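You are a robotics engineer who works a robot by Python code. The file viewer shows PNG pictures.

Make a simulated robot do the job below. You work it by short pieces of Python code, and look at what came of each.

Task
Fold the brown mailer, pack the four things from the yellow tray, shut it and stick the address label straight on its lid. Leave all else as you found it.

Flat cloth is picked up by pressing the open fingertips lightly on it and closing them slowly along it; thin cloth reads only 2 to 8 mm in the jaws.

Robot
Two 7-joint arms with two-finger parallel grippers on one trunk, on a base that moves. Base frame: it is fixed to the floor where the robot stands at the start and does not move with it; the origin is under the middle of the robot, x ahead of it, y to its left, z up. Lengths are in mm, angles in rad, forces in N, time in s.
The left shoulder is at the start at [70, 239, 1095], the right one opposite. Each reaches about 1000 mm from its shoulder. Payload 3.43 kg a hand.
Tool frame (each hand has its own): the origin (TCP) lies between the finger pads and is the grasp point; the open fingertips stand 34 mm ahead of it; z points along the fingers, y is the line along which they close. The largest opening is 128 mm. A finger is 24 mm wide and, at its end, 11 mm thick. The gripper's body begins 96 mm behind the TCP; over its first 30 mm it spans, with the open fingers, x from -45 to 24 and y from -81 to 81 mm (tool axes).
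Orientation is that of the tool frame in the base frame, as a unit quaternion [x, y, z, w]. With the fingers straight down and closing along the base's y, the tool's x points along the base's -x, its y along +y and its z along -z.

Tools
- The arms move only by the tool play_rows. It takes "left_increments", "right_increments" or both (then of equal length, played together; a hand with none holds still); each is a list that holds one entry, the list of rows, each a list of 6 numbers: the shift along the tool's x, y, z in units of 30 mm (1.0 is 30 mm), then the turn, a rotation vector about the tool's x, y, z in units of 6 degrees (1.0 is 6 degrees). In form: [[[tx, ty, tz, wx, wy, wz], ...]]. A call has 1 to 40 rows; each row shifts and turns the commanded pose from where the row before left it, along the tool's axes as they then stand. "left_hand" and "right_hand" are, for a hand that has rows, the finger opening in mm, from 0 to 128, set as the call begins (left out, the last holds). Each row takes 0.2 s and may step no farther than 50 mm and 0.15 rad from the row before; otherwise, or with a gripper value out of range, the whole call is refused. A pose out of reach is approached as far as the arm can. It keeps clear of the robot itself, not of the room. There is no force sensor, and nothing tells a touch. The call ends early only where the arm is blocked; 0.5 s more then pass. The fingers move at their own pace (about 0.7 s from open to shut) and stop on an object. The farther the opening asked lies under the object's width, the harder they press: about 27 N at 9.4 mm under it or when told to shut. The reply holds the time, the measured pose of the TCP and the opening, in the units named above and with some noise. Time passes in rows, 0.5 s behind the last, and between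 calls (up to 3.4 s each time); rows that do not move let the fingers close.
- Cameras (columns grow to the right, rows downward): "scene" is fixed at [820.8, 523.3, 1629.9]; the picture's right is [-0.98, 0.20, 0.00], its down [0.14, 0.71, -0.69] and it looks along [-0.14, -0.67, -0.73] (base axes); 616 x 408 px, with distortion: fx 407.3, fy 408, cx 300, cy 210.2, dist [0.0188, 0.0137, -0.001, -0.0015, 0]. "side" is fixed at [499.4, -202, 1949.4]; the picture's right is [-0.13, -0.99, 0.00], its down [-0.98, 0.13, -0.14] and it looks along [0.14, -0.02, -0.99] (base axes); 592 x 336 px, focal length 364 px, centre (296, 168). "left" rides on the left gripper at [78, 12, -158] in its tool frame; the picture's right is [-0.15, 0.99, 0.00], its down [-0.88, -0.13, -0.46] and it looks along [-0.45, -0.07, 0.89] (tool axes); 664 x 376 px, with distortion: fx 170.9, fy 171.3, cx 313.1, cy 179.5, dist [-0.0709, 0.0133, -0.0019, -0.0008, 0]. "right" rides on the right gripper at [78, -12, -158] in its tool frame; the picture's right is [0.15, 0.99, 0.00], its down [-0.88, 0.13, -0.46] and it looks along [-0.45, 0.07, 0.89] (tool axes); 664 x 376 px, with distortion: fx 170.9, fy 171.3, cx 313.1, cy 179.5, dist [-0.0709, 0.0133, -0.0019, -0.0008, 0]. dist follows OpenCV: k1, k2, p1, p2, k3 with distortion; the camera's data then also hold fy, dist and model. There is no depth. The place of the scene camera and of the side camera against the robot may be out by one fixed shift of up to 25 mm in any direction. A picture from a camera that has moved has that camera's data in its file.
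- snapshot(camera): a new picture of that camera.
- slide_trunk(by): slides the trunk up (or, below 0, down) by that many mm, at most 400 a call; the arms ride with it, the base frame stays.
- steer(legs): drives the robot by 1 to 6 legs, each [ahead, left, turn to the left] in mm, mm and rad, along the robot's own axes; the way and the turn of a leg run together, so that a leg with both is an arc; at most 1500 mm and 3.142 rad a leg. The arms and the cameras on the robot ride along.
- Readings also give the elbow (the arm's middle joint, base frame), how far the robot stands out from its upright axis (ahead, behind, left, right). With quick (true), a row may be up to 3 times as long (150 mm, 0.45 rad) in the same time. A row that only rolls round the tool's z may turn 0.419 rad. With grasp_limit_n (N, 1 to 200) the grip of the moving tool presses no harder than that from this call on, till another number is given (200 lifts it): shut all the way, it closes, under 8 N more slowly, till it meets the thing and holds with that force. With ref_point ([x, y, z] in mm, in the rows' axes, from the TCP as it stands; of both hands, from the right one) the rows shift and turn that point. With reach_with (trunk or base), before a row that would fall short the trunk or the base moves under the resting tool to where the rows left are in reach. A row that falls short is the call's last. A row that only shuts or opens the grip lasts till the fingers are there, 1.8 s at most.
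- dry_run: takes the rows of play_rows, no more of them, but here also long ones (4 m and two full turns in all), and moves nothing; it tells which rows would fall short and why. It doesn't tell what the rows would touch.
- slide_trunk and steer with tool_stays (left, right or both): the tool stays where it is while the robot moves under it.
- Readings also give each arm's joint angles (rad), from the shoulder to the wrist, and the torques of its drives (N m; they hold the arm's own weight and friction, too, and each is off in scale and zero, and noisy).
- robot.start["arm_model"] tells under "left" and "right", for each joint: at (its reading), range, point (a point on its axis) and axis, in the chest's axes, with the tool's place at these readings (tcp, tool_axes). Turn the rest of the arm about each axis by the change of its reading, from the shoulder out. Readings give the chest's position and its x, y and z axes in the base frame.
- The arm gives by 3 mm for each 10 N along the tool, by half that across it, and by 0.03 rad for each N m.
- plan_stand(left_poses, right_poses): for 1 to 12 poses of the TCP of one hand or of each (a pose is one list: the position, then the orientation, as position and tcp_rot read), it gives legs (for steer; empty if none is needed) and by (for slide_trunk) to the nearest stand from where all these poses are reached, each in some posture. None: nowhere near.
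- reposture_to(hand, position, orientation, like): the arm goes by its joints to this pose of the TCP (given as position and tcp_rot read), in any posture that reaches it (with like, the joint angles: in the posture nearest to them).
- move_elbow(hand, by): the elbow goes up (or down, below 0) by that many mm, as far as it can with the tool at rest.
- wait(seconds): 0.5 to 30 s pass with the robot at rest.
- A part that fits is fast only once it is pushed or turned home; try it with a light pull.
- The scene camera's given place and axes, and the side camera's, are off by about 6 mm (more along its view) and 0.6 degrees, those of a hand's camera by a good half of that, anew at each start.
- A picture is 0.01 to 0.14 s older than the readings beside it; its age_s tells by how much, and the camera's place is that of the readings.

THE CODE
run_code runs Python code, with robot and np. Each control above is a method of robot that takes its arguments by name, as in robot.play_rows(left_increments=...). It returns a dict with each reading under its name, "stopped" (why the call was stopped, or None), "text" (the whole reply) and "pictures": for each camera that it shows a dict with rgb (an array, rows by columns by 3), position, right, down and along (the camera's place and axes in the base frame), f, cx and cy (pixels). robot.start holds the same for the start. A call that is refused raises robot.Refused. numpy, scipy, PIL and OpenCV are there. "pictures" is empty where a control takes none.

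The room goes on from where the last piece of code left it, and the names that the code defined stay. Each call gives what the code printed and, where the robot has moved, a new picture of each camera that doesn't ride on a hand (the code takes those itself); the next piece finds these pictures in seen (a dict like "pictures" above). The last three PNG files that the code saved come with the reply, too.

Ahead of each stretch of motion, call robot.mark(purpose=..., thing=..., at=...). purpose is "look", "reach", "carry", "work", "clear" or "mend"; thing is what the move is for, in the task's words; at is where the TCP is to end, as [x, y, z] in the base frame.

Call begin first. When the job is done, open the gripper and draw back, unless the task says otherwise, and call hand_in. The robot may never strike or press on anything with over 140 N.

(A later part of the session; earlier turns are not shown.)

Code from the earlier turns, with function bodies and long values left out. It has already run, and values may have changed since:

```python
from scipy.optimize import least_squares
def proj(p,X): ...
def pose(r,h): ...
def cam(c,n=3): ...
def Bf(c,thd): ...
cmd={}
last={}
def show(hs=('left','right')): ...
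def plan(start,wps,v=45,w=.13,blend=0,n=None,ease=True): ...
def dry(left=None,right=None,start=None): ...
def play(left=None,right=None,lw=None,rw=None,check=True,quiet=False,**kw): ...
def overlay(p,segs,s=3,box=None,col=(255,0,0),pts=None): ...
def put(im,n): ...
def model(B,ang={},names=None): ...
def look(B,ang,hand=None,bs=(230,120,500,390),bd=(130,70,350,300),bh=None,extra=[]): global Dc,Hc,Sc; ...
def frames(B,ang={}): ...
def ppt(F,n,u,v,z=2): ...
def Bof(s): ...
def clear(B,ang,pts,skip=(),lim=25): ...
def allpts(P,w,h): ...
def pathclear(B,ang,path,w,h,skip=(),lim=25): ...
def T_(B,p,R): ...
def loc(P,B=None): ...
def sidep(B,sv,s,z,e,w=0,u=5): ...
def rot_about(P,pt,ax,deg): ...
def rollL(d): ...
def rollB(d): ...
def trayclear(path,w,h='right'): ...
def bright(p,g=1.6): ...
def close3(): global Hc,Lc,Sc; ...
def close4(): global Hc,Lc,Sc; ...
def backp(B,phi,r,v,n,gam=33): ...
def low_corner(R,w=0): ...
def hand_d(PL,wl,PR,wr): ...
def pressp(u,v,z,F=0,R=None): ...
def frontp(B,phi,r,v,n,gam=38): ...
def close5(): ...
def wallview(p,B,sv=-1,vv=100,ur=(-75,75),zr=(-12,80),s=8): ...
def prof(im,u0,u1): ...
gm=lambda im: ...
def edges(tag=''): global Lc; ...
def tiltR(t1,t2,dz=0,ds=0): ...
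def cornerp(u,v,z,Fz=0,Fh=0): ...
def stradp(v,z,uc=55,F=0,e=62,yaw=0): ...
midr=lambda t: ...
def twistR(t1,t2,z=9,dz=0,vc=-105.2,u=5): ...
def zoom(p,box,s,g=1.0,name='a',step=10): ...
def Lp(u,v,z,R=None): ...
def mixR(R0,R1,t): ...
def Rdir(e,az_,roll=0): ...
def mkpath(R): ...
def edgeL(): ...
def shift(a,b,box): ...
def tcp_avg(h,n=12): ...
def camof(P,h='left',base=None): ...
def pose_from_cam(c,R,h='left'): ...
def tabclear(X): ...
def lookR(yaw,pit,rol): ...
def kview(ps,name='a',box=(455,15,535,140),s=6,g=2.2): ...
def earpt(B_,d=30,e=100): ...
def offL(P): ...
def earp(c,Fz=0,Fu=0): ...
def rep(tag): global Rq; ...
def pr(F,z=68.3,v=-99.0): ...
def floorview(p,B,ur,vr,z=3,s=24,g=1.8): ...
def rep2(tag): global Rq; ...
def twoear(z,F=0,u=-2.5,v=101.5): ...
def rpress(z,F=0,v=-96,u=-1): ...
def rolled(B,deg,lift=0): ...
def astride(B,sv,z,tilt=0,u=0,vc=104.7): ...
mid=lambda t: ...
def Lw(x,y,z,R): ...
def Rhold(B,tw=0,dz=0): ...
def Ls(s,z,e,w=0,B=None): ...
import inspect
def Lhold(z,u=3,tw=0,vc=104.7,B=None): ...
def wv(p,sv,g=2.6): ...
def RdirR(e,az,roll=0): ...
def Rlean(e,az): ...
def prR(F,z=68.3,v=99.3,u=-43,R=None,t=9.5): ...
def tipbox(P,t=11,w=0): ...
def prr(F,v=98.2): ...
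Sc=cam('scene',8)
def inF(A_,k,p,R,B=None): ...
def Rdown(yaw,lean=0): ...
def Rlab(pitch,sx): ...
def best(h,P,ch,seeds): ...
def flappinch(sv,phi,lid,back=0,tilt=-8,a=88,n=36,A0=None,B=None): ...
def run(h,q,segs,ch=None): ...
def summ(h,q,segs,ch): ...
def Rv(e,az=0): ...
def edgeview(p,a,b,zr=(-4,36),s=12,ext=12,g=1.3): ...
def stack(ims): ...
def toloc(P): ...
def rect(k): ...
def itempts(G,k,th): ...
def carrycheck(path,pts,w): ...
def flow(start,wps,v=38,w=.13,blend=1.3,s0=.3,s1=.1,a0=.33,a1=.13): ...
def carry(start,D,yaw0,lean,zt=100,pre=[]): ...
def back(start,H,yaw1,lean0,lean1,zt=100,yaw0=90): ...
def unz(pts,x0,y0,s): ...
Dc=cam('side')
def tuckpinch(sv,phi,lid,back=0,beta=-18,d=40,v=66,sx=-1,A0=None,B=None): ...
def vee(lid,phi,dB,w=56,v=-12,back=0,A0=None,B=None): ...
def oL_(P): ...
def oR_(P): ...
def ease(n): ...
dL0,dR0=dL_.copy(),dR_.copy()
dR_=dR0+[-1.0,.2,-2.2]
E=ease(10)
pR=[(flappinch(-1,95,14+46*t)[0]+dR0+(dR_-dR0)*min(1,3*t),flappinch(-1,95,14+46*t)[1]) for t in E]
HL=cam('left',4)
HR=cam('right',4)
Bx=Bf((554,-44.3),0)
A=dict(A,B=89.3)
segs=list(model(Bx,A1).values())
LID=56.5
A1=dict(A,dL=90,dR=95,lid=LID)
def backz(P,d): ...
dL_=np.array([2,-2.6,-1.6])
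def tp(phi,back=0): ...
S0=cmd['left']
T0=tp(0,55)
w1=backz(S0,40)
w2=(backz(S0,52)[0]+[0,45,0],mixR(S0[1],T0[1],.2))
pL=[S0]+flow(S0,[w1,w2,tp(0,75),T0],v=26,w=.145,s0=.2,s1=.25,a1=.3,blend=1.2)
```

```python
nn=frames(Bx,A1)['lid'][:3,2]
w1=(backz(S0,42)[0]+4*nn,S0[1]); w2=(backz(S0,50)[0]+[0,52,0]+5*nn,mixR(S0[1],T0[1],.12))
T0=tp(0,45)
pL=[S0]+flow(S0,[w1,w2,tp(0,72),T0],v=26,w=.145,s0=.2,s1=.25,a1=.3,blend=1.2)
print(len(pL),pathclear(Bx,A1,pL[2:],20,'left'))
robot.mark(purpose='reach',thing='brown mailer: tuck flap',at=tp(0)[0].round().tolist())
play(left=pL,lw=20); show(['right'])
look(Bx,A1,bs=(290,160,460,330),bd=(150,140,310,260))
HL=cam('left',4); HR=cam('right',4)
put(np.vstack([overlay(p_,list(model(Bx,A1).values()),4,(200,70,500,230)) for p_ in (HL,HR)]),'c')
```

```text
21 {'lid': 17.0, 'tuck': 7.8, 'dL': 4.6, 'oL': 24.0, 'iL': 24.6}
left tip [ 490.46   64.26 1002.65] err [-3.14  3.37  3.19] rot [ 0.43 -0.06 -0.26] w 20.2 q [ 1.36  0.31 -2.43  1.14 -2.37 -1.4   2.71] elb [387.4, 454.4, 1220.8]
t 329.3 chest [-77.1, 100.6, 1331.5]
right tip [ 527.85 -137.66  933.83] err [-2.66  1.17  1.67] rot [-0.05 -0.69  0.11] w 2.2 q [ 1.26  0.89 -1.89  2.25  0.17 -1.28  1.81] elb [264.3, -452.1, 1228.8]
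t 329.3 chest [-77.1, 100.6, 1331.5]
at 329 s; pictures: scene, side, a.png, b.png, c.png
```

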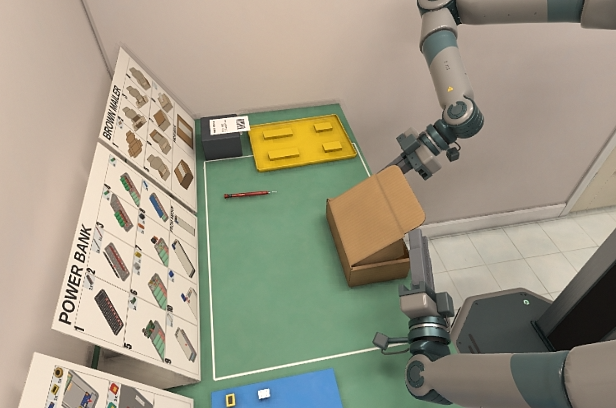

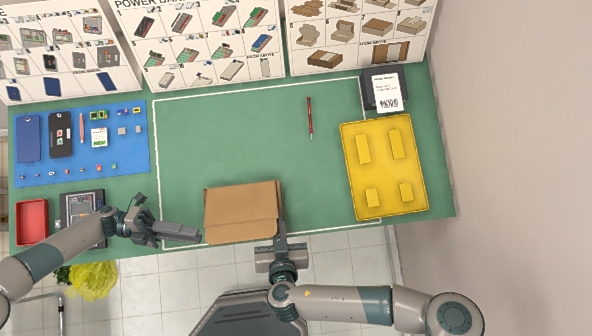

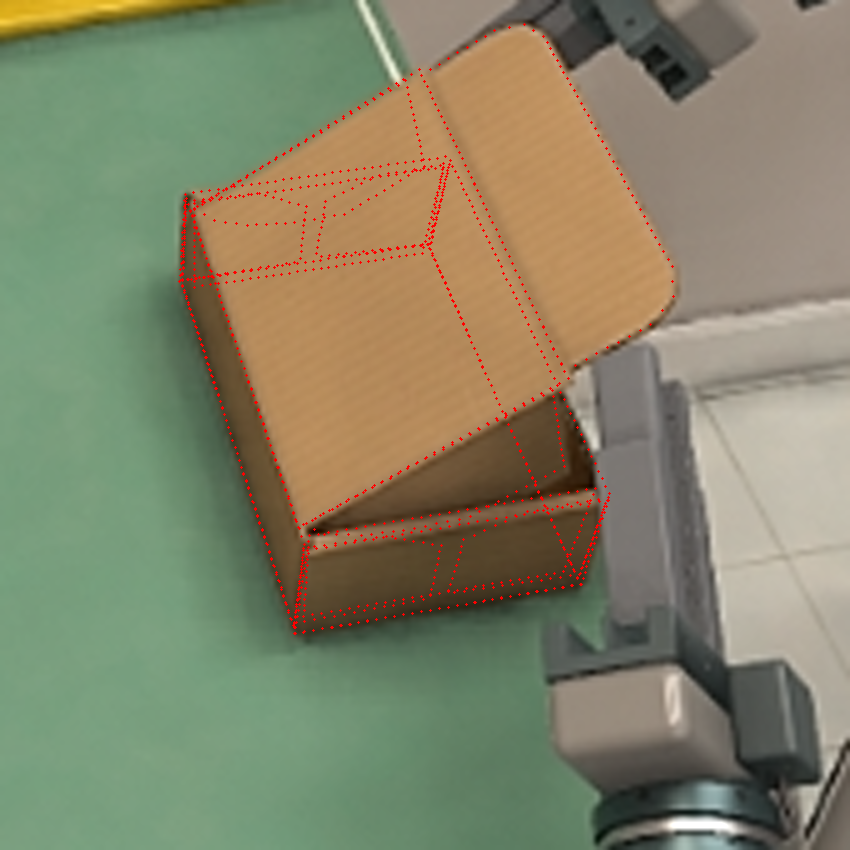

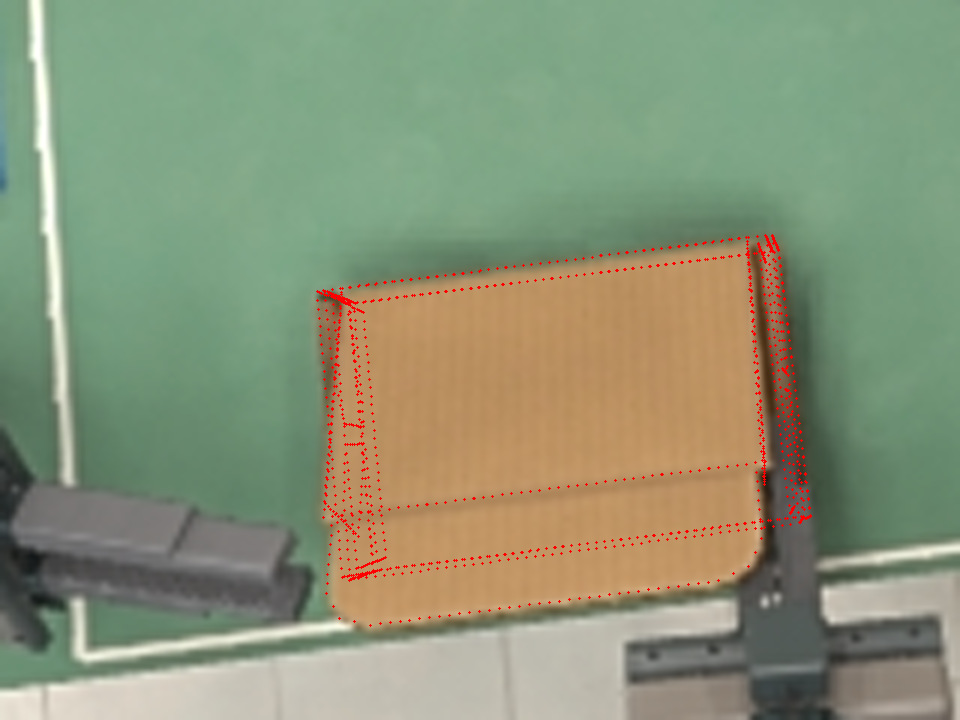

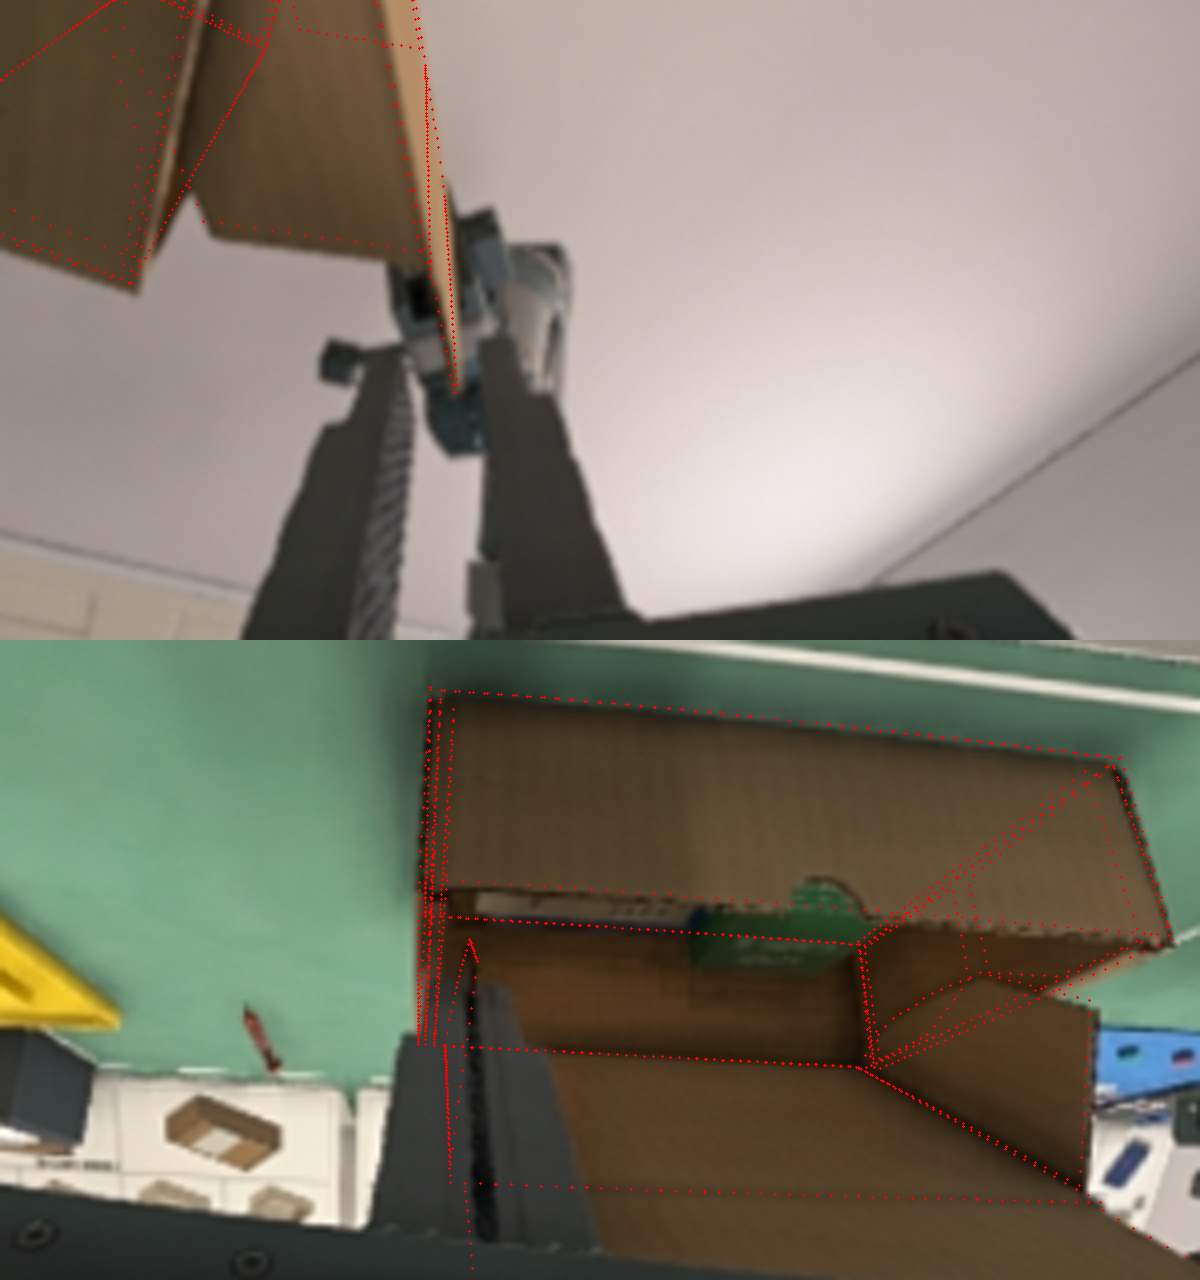

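```python
dL_=np.array([3,-3,-2.4])
play(left=plan(cmd['left'],[tp(0)],n=5),lw=20,quiet=True)
play(left=[tp(0)],lw=0,grasp_limit_n=10); show(['right'])
print(np.round(pose(last,'left')[0]-tuckpinch(1,0,LID,0,d=41,v=65)[0],1))
dR_=np.array([2.2,-.7,-1.2])
def vr(lid,phi,dB,back=0,w=56): return oR_(vee(lid,phi,dB,w=w,v=-14,back=back))
S0=cmd['right']; V0=vr(LID,80,40,42)
w1=(backz(S0,42)[0]+4*nn,S0[1]); w2=(backz(S0,48)[0]+[0,-50,0]+5*nn,mixR(S0[1],V0[1],.1))
pR1=[S0]+flow(S0,[w1,w2],v=22,w=.145,s0=.2,s1=.6,a1=.3,blend=1.2)
w3=T_(Bx,np.array([-50,-135,165.]),mixR(S0[1],V0[1],.6))
pR2=flow(w2,[w3,T_(Bx,np.array([-45,-60,178.]),mixR(S0[1],V0[1],.92)),V0],v=26,w=.145,s0=.5,s1=.25,a1=.3,blend=1.2)
E=ease(len(pR2)); pL2=[tp(80*t) for t in E]
print(len(pR1),len(pR2),dry(right=pR1+pR2),dry(left=pL2))
print(pathclear(Bx,A1,pR1[2:],20,'right'))
for t,P,Q in zip(E,pR2,pL2): print(toloc(P).tolist(),clear(Bx,dict(A1,tuck=80*t),allpts(P,56,'right'),lim=25),hand_d(Q,3,P,56)[0])
print(summ('right',np.array(last['right_joint angles']),[pR1,pR2],last['chest position']))
```

```text
left tip [ 482.01   20.98 1007.69] err [-1.04  3.26  1.18] rot [ 0.3  -0.3  -0.29] w 2.5 q [ 1.37  0.27 -2.4   1.19 -2.34 -1.32  2.68] elb [393.2, 432.2, 1224.1]
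t 332.5 chest [-77.2, 100.5, 1331.5]
right tip [ 527.51 -137.67  933.49] err [-2.96  1.07  1.37] rot [ 0.01 -0.6   0.26] w 2.2 q [ 1.25  0.89 -1.89  2.25  0.17 -1.28  1.81] elb [264.3, -452.1, 1228.8]
t 332.5 chest [-77.2, 100.5, 1331.5]
[ 2.   0.3 -1.2]
7 14 every row is in reach every row is in reach
{'eFR': 23.3, 'lid': 16.7, 'tuck': 7.6, 'dR': 8.6, 'oR': 20.1, 'iR': 20.6}
[-61.4, -142.3, 116.1] {'tuck': 17.2, 'dR': 22.9} 160.1
[-59.4, -140.6, 123.9] {'lid': 23.8, 'tuck': 13.2} 158.8
[-57.3, -139.0, 132.4] {'lid': 23.2, 'tuck': 8.8} 157.2
[-55.3, -137.7, 140.8] {'lid': 24.3, 'tuck': 6.7} 156.7
[-53.4, -136.5, 149.2] {'tuck': 8.0} 157.2
[-51.6, -135.6, 157.7] {'tuck': 16.8} 158.6
[-49.9, -130.5, 164.9] {'tuck': 24.8} 156.9
[-48.7, -113.8, 168.4] {} 144.4
[-47.5, -95.5, 171.6] {} 131.3
[-46.3, -77.5, 174.8] {} 119.6
[-45.5, -57.3, 175.3] {} 106.2
[-46.6, -37.1, 166.6] {} 88.5
[-47.6, -22.9, 159.6] {} 75.3
[-48.2, -14.7, 155.6] {} 67.4
(array([ 1.52,  0.67, -1.69,  2.01,  1.26, -1.41, -0.19]), '0.16/-508 0.18/-512')
at 333 s; pictures: scene, side
```

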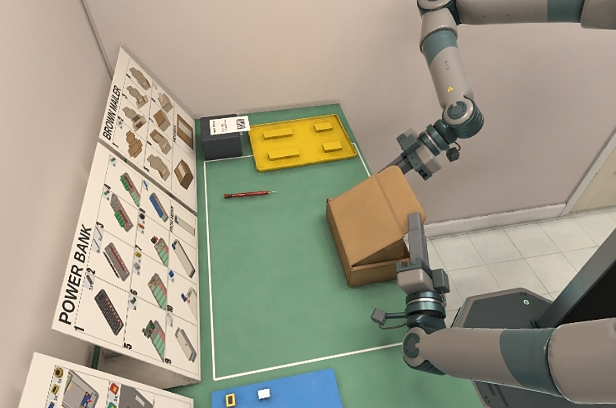

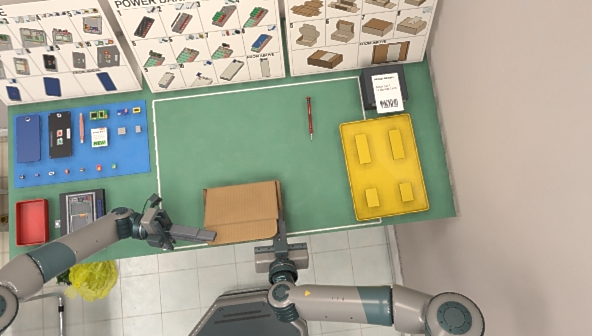

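```python
w2=(backz(S0,48)[0]+[0,-60,0]+5*nn,mixR(S0[1],V0[1],.1))
pR1=[S0]+flow(S0,[w1,w2],v=22,w=.145,s0=.2,s1=.6,a1=.3,blend=1.2)
w3=T_(Bx,np.array([-50,-148,166.]),mixR(S0[1],V0[1],.6))
pR2=flow(w2,[w3,T_(Bx,np.array([-45,-60,178.]),mixR(S0[1],V0[1],.92)),V0],v=26,w=.145,s0=.5,s1=.25,a1=.3,blend=1.2)
dL_=np.array([1.8,-3,-2.0]); E=ease(len(pR2)); pL2=[tp(80*t) for t in E]
print(min(min(clear(Bx,dict(A1,tuck=80*t),allpts(P,56,'right'),lim=99).values()) for t,P in zip(E,pR2)))
robot.mark(purpose='clear',thing='brown mailer: right dust flap',at=w2[0].round().tolist())
play(right=pR1,rw=20,quiet=True)
robot.mark(purpose='work',thing='brown mailer: tuck flap',at=pL2[-1][0].round().tolist())
play(left=pL2,right=pR2,rw=56)
A1=dict(A,dL=89,dR=89,lid=LID,tuck=80)
look(Bx,A1,bs=(290,140,460,330),bd=(150,140,310,260))
HL=cam('left',4); HR=cam('right',4)
put(np.vstack([overlay(p_,list(model(Bx,A1).values()),4,(170,70,470,230)) for p_ in (HL,HR)]),'c')
```

```text
17.9
left tip [487.09  22.45 956.79] err [-0.    4.66  2.18] rot [ 0.22  0.33 -0.43] w 2.3 q [ 1.42  0.37 -2.26  1.36 -2.7  -0.85  1.54] elb [388.9, 472.8, 1248.7]
right tip [ 502.66  -60.6  1003.41] err [-3.23 -1.7  -0.88] rot [ 0.15 -0.18  0.1 ] w 56.8 q [ 1.86  0.58 -2.15  2.04  1.36 -1.07 -0.07] elb [350.3, -350.3, 1420.6]
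t 338.8 chest [-74.9, 100.1, 1330.7]
at 339 s; pictures: scene, side, a.png, b.png, c.png
```

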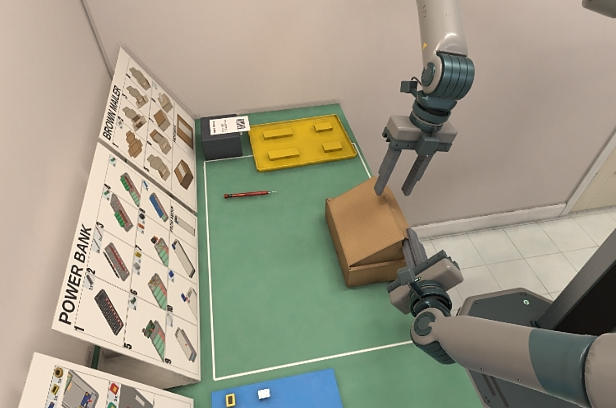

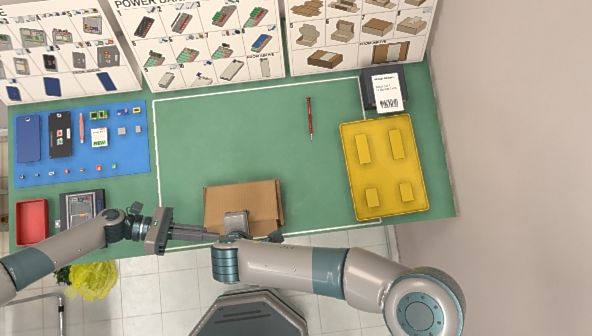

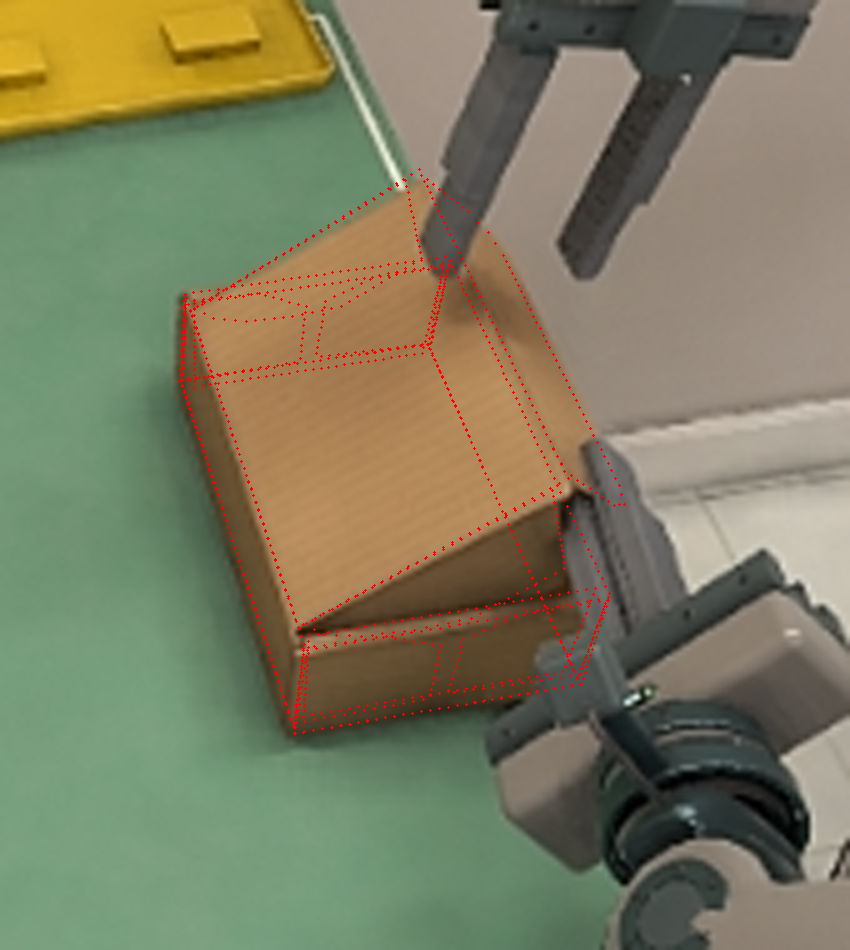

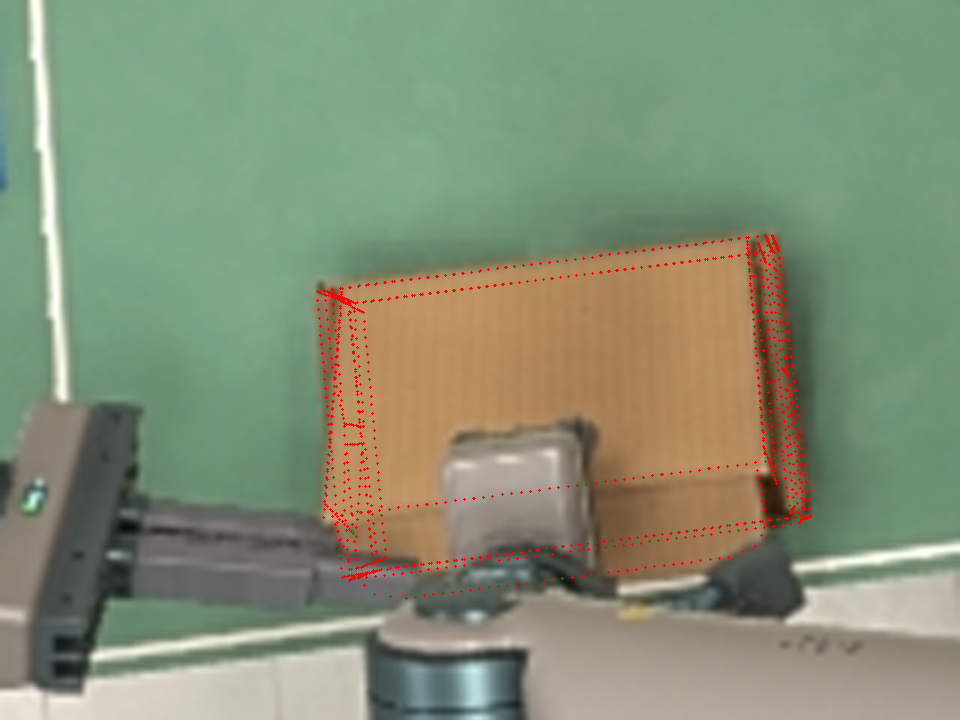

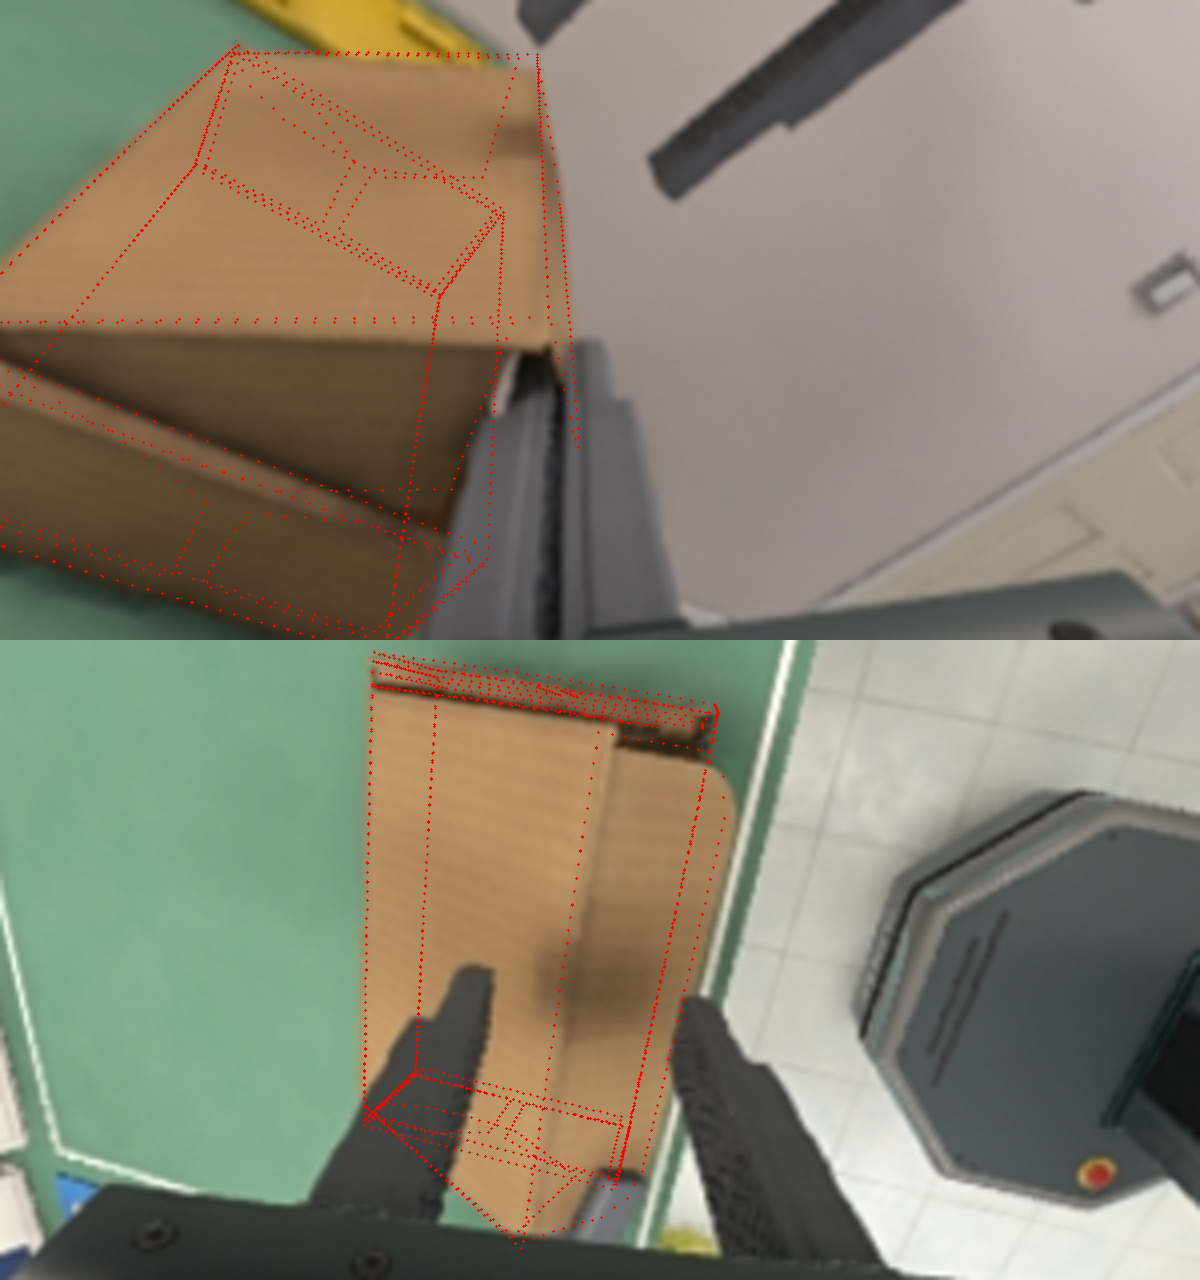

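```python
HL=cam('left',6); HR=cam('right',6)
zoom(HR,(250,65,370,125),11,1.1,'a',5); zoom(HL,(215,70,335,190),9,1.2,'b'); zoom(Sc,(318,165,420,295),9,1.1,'c')
```

```text
at 339 s; pictures: a.png, b.png, c.png
```

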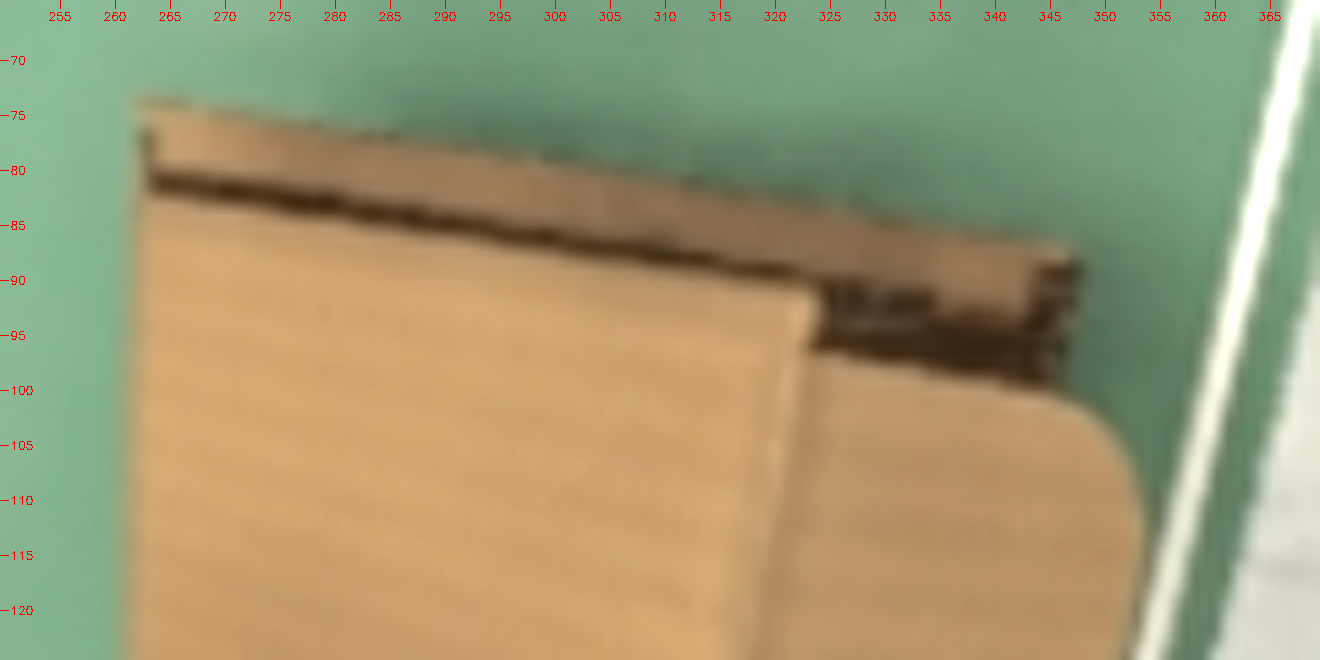

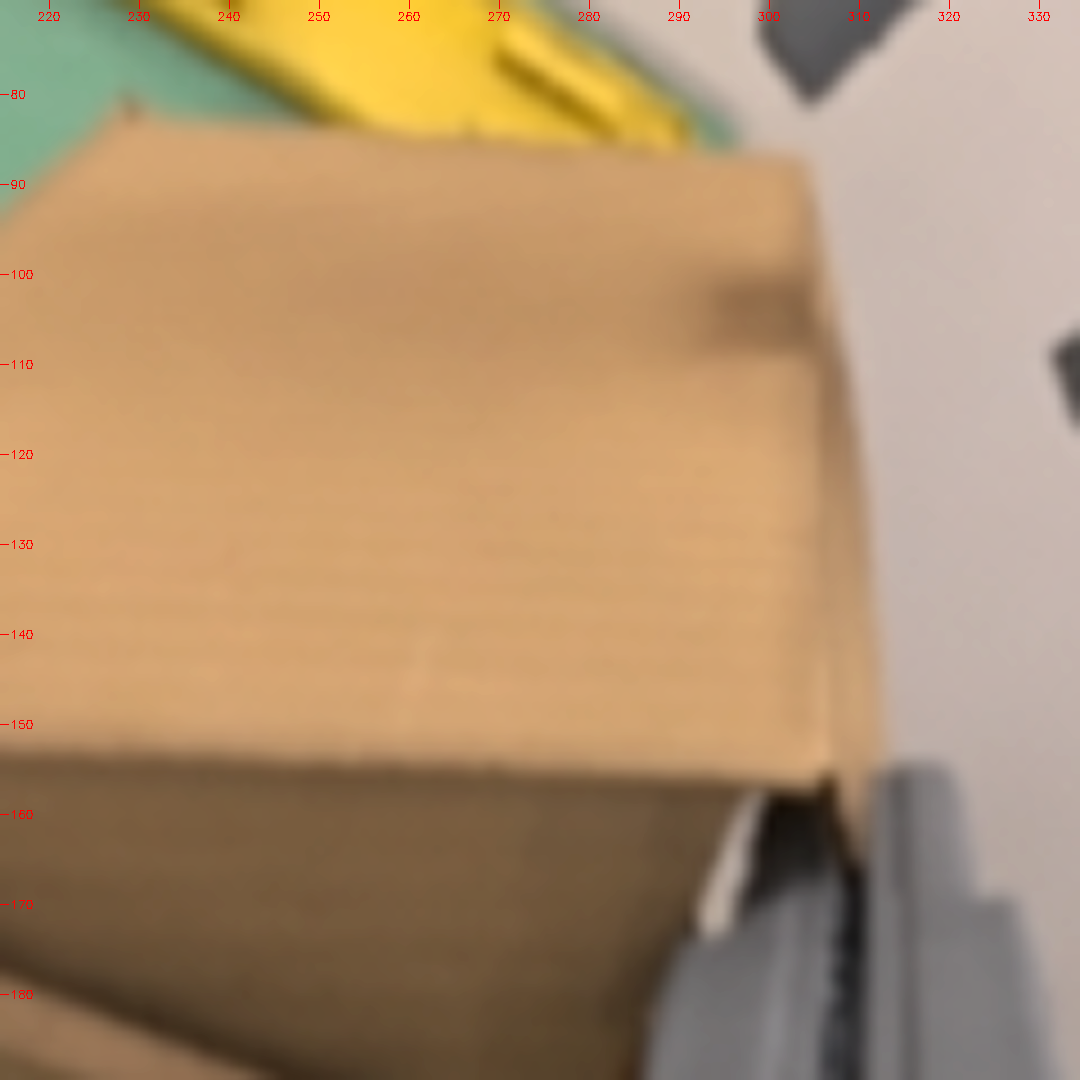

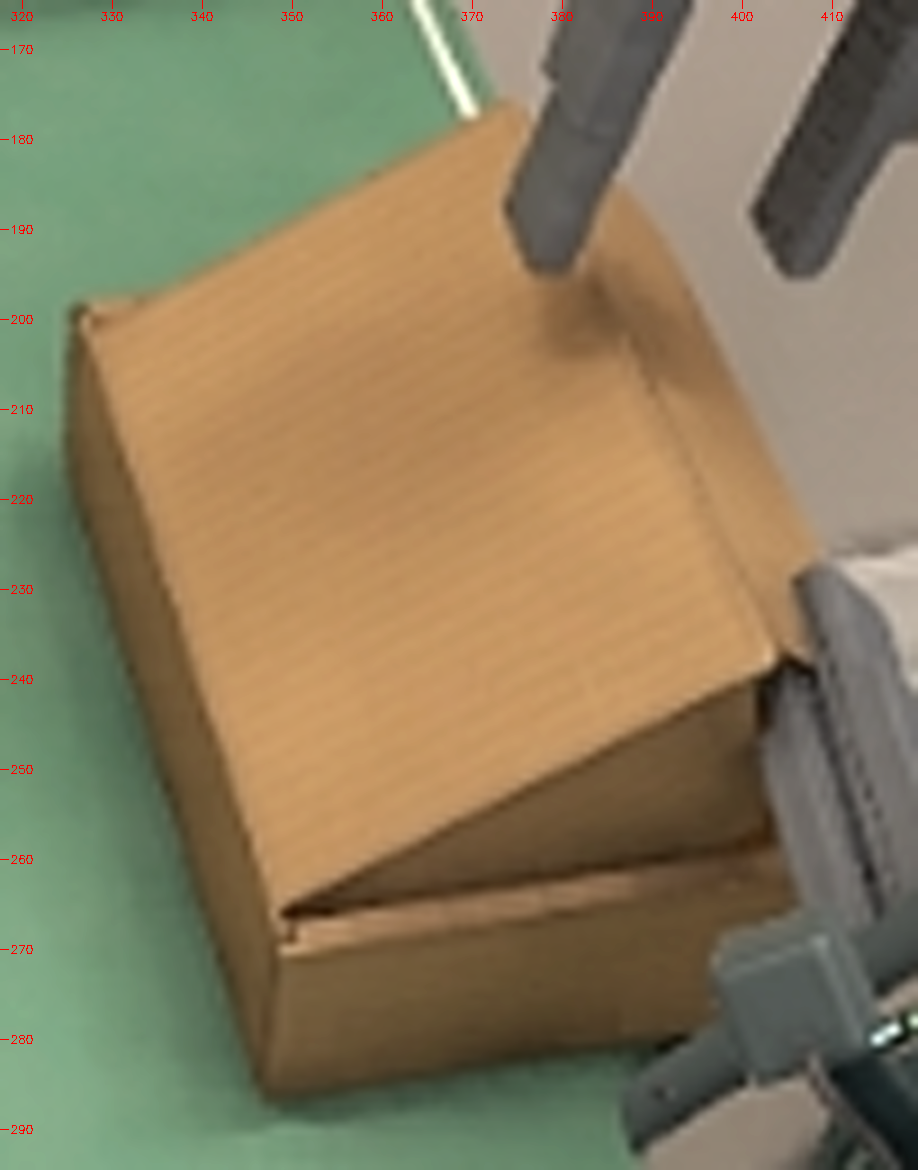

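```python
src=inspect.getsource(frames).replace("(259,0)","(ang.get('XT',XT),0)"); XT=259.
exec(src)
def fit2(s,free,picks):
    def r(x):
        t=dict(s); t.update(zip(free,x)); F=frames(Bof(t),t)
        return np.concatenate([proj(p,ppt(F,k,(t['XT']+float(a[1:]) if isinstance(a,str) else a),b,.2))[0]-uv for p,(k,a,b),uv in picks])
    o=least_squares(r,[s.get(k,0) for k in free],loss='soft_l1'); t=dict(s); t.update({k:round(float(v),1) for k,v in zip(free,o.x)})
    print({k:t[k] for k in free},'\nres',np.round(o.fun.reshape(-1,2),1).tolist()); return t
picks=[(HR,('lid','X+1',-98),(324,91)),(HR,('tuck','X+0',-92.5),(323.3,96.3)),(HR,('lid',129,-97.5),(262.5,82.5)),(HR,('oR',66.5,-172.5),(262,73.3)),(HR,('oR',-66.5,-172.5),(347,87)),(HR,('tuck',316,-73),(353.5,113)),
 (HL,('lid','X+1',98),(306,156.5)),(HL,('lid','X+0.5',-97),(304,87)),(HL,('lid',129,-97),(228.5,82.5)),
 (Sc,('lid','X+1',98),(403.5,238)),(Sc,('lid','X+0.5',-97),(374.5,176)),(Sc,('lid',129,97.5),(348.5,265.3)),(Sc,('base',67.5,109.5),(347,286.7)),(Sc,('lid',129,-97),(327,200)),
 (Dc,('lid',129,97),(205.8,187.3)),(Dc,('lid',129,-97),(274.5,179)),(Dc,('lid','X+1',-98),(277.8,218.7)),(Dc,('lid','X+1',98),(203.7,226.5))]
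S=fit2(dict(A1,x=554,y=-44,th=0,XT=260),['x','y','th','B','lid','tuck','XT'],picks)
PLm=pose(last,'left'); F_=frames(Bof(S),S); print(np.round(np.linalg.inv(F_['tuck'])@np.r_[PLm[0]+34*PLm[1][:,2],1],1),np.round(F_['tuck'][:3,:3].T@PLm[1],2))
```

```text
{'x': 556.1, 'y': -42.4, 'th': -0.6, 'B': 92.0, 'lid': 56.8, 'tuck': 79.3, 'XT': 257.3} 
res [[-0.2, -0.7], [0.5, -0.7], [0.2, -1.2], [0.4, -0.8], [-0.1, -0.8], [-0.3, 3.2], [-0.4, -0.1], [-0.1, 0.5], [-1.4, 0.2], [0.9, 0.1], [0.3, -0.6], [0.4, 0.4], [0.0, 1.0], [0.9, 1.6], [0.0, -0.2], [-0.8, 0.3], [-0.8, -0.6], [-1.2, 0.2]]
[290.7  64.1  -1.6   1. ] [[-0.95 -0.05  0.31]
 [-0.31 -0.   -0.95]
 [ 0.05 -1.   -0.01]]
at 339 s; pictures: none, as the robot has not moved
```

```python
S=fit2(dict(S,XT=258.7,tuck=76.5),['x','y','th','B','lid'],picks)
XT=258.7; Bx=Bof(S); A=dict(A,B=S['B']); LID=S['lid']; A1=dict(A,dL=89,dR=89,lid=LID,tuck=76.5)
exec(inspect.getsource(vee).replace('259','XT'))
dR_=np.array([3.2,1.5,.6])
V1=vr(LID,76.5,40,.5)
print(toloc(V1),hand_d(pose(last,'left'),3,V1,56))
robot.mark(purpose='reach',thing='brown mailer: lid and tuck flap',at=V1[0].round().tolist())
play(right=flow(cmd['right'],[V1],v=14,s1=.12,a1=.25),rw=56); show(['left'])
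HL=cam('left',4); HR=cam('right',4)
put(overlay(HL,list(model(Bx,A1).values()),7,(230,60,380,190)),'a'); put(overlay(HR,list(model(Bx,A1).values()),6,(220,50,400,220)),'b')
```

```text
{'x': 556.2, 'y': -42.2, 'th': -0.6, 'B': 90.9, 'lid': 58.0} 
res [[-0.1, -0.5], [0.6, -0.5], [-0.5, -1.2], [0.4, -0.7], [-0.1, -0.6], [0.5, 3.8], [0.0, -0.3], [0.2, 0.4], [-2.2, -0.2], [1.1, 0.0], [0.4, -0.7], [-0.1, 0.6], [0.0, 1.1], [0.5, 1.7], [-0.1, -0.6], [-0.9, -0.1], [-0.9, -0.5], [-1.4, 0.3]]
[-44.1 -12.5 112. ] (np.float64(60.9), array([-71.,  60., 125.]))
right tip [509.18 -54.54 961.  ] err [-2.78 -0.49  0.26] rot [ 0.21 -0.04  0.22] w 56.7 q [ 1.78  0.55 -2.17  2.02  1.22 -1.03  0.02] elb [363.6, -338.7, 1392.2]
t 340.2 chest [-74.9, 100.3, 1331.1]
left tip [487.17  22.42 956.45] err [-0.    4.66  1.78] rot [ 0.07  0.16 -0.33] w 2.3 q [ 1.42  0.37 -2.26  1.36 -2.69 -0.84  1.54] elb [388.9, 472.8, 1248.7]
t 340.2 chest [-74.9, 100.3, 1331.1]
at 340 s; pictures: scene, side, a.png, b.png
```

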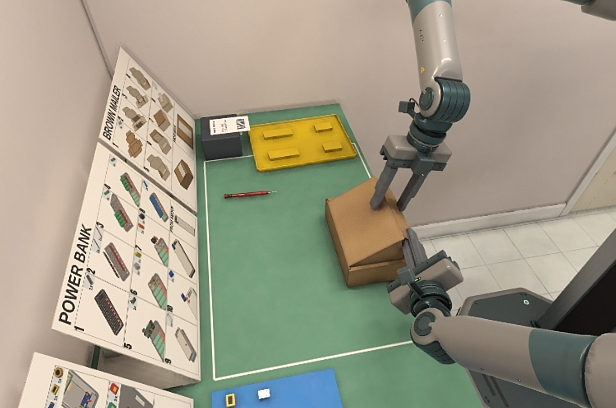

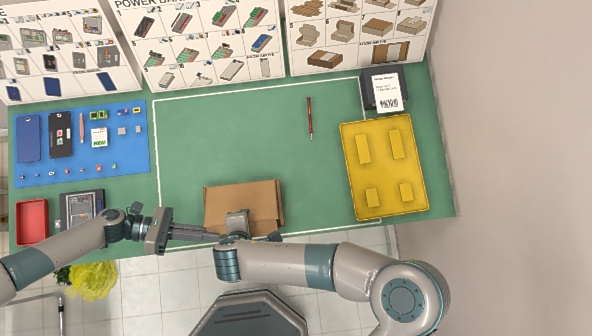

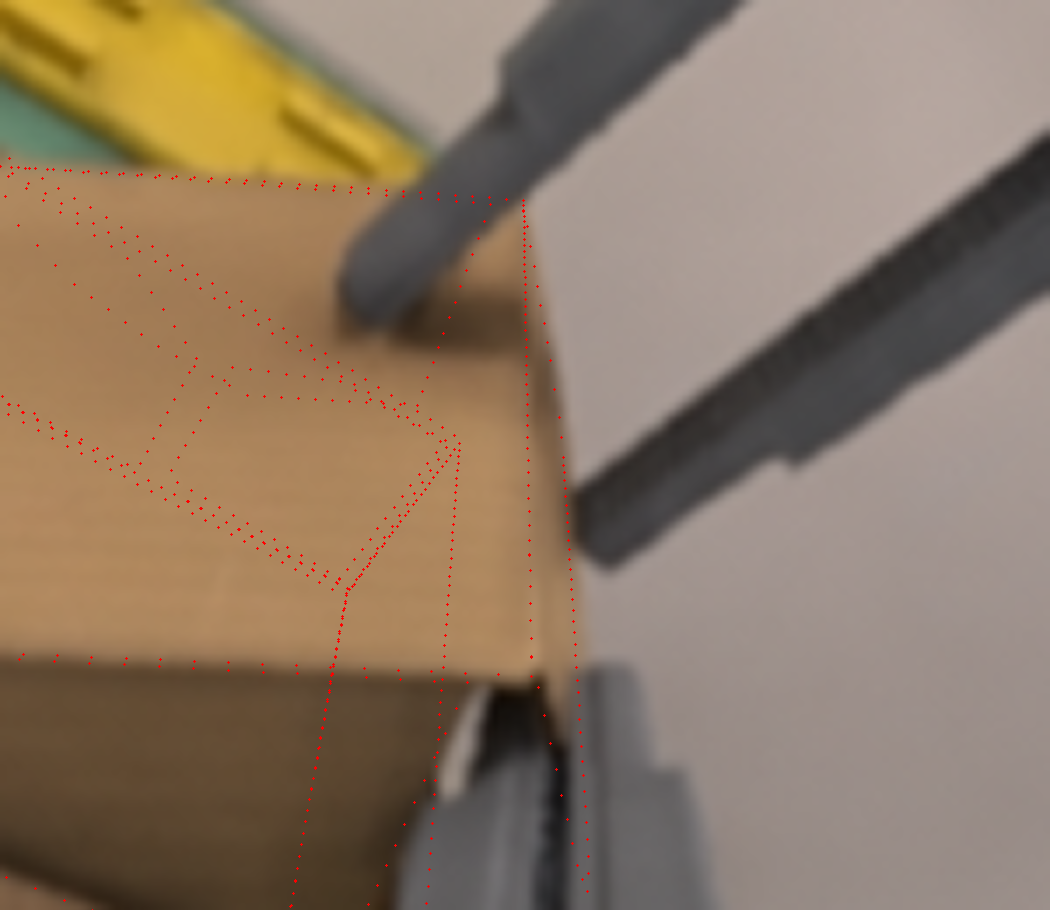

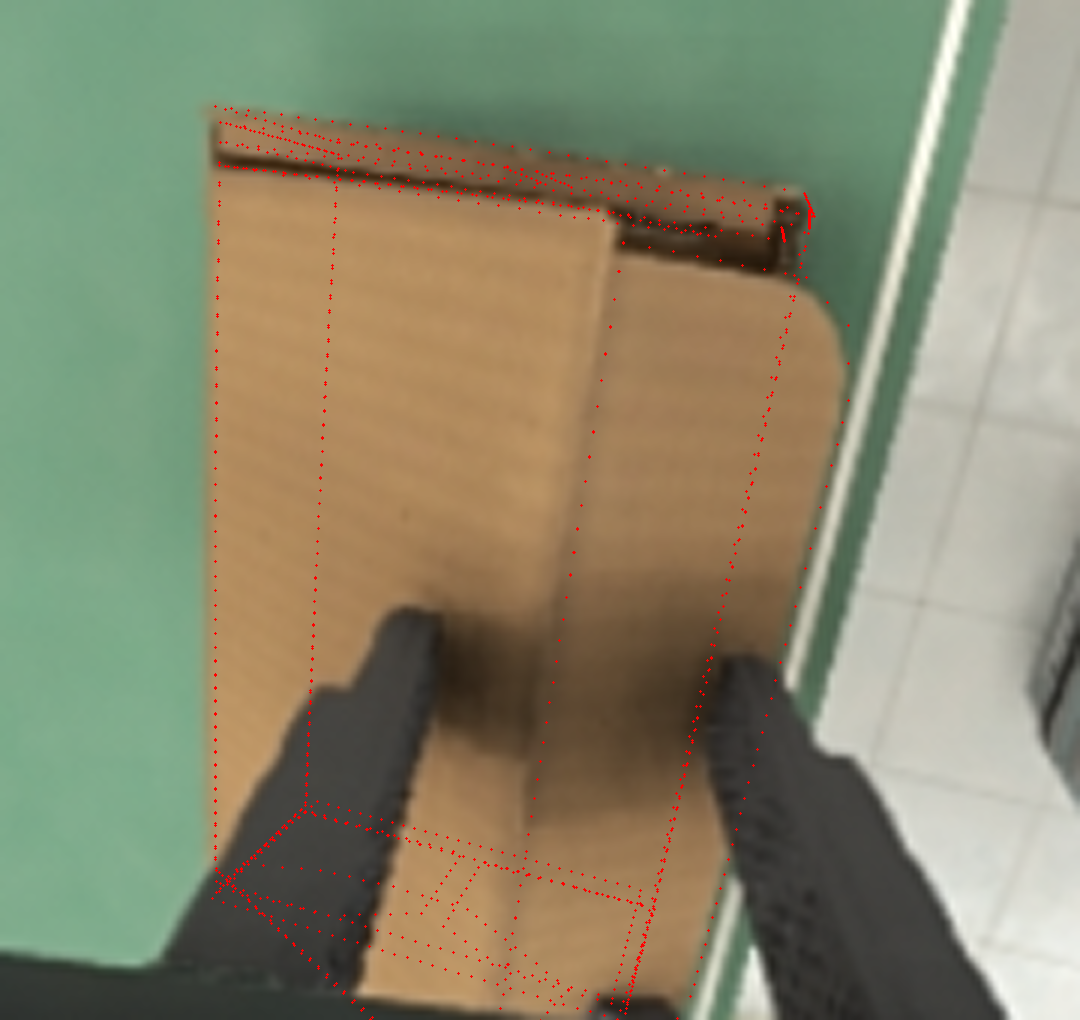

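```python
S0=cmd['left']; nt=frames(Bx,A1)['tuck'][:3,2]
w0=(S0[0]-2.5*nt,S0[1]); w1=backz(w0,66)
pL=[w0]+flow(w0,[w1],v=22,s0=.2,s1=.3,a1=.3)
robot.mark(purpose='clear',thing='brown mailer: tuck flap',at=w1[0].round().tolist())
play(left=pL,lw=9)
HL=cam('left',4); put(overlay(HL,list(model(Bx,A1).values()),7,(230,60,380,190)),'a')
Sc=cam('scene'); put(overlay(Sc,list(model(Bx,A1).values()),8,(310,160,440,300)),'b')
```

```text
left tip [498.18  85.11 973.05] err [-1.54  4.58  2.1 ] rot [ 0.14 -0.3  -0.24] w 10.0 q [ 1.48  0.46 -2.31  1.37 -2.72 -0.94  1.55] elb [378.2, 511.5, 1270.8]
t 342.7 chest [-76.7, 100.9, 1332.1]
at 343 s; pictures: scene, side, a.png, b.png
```

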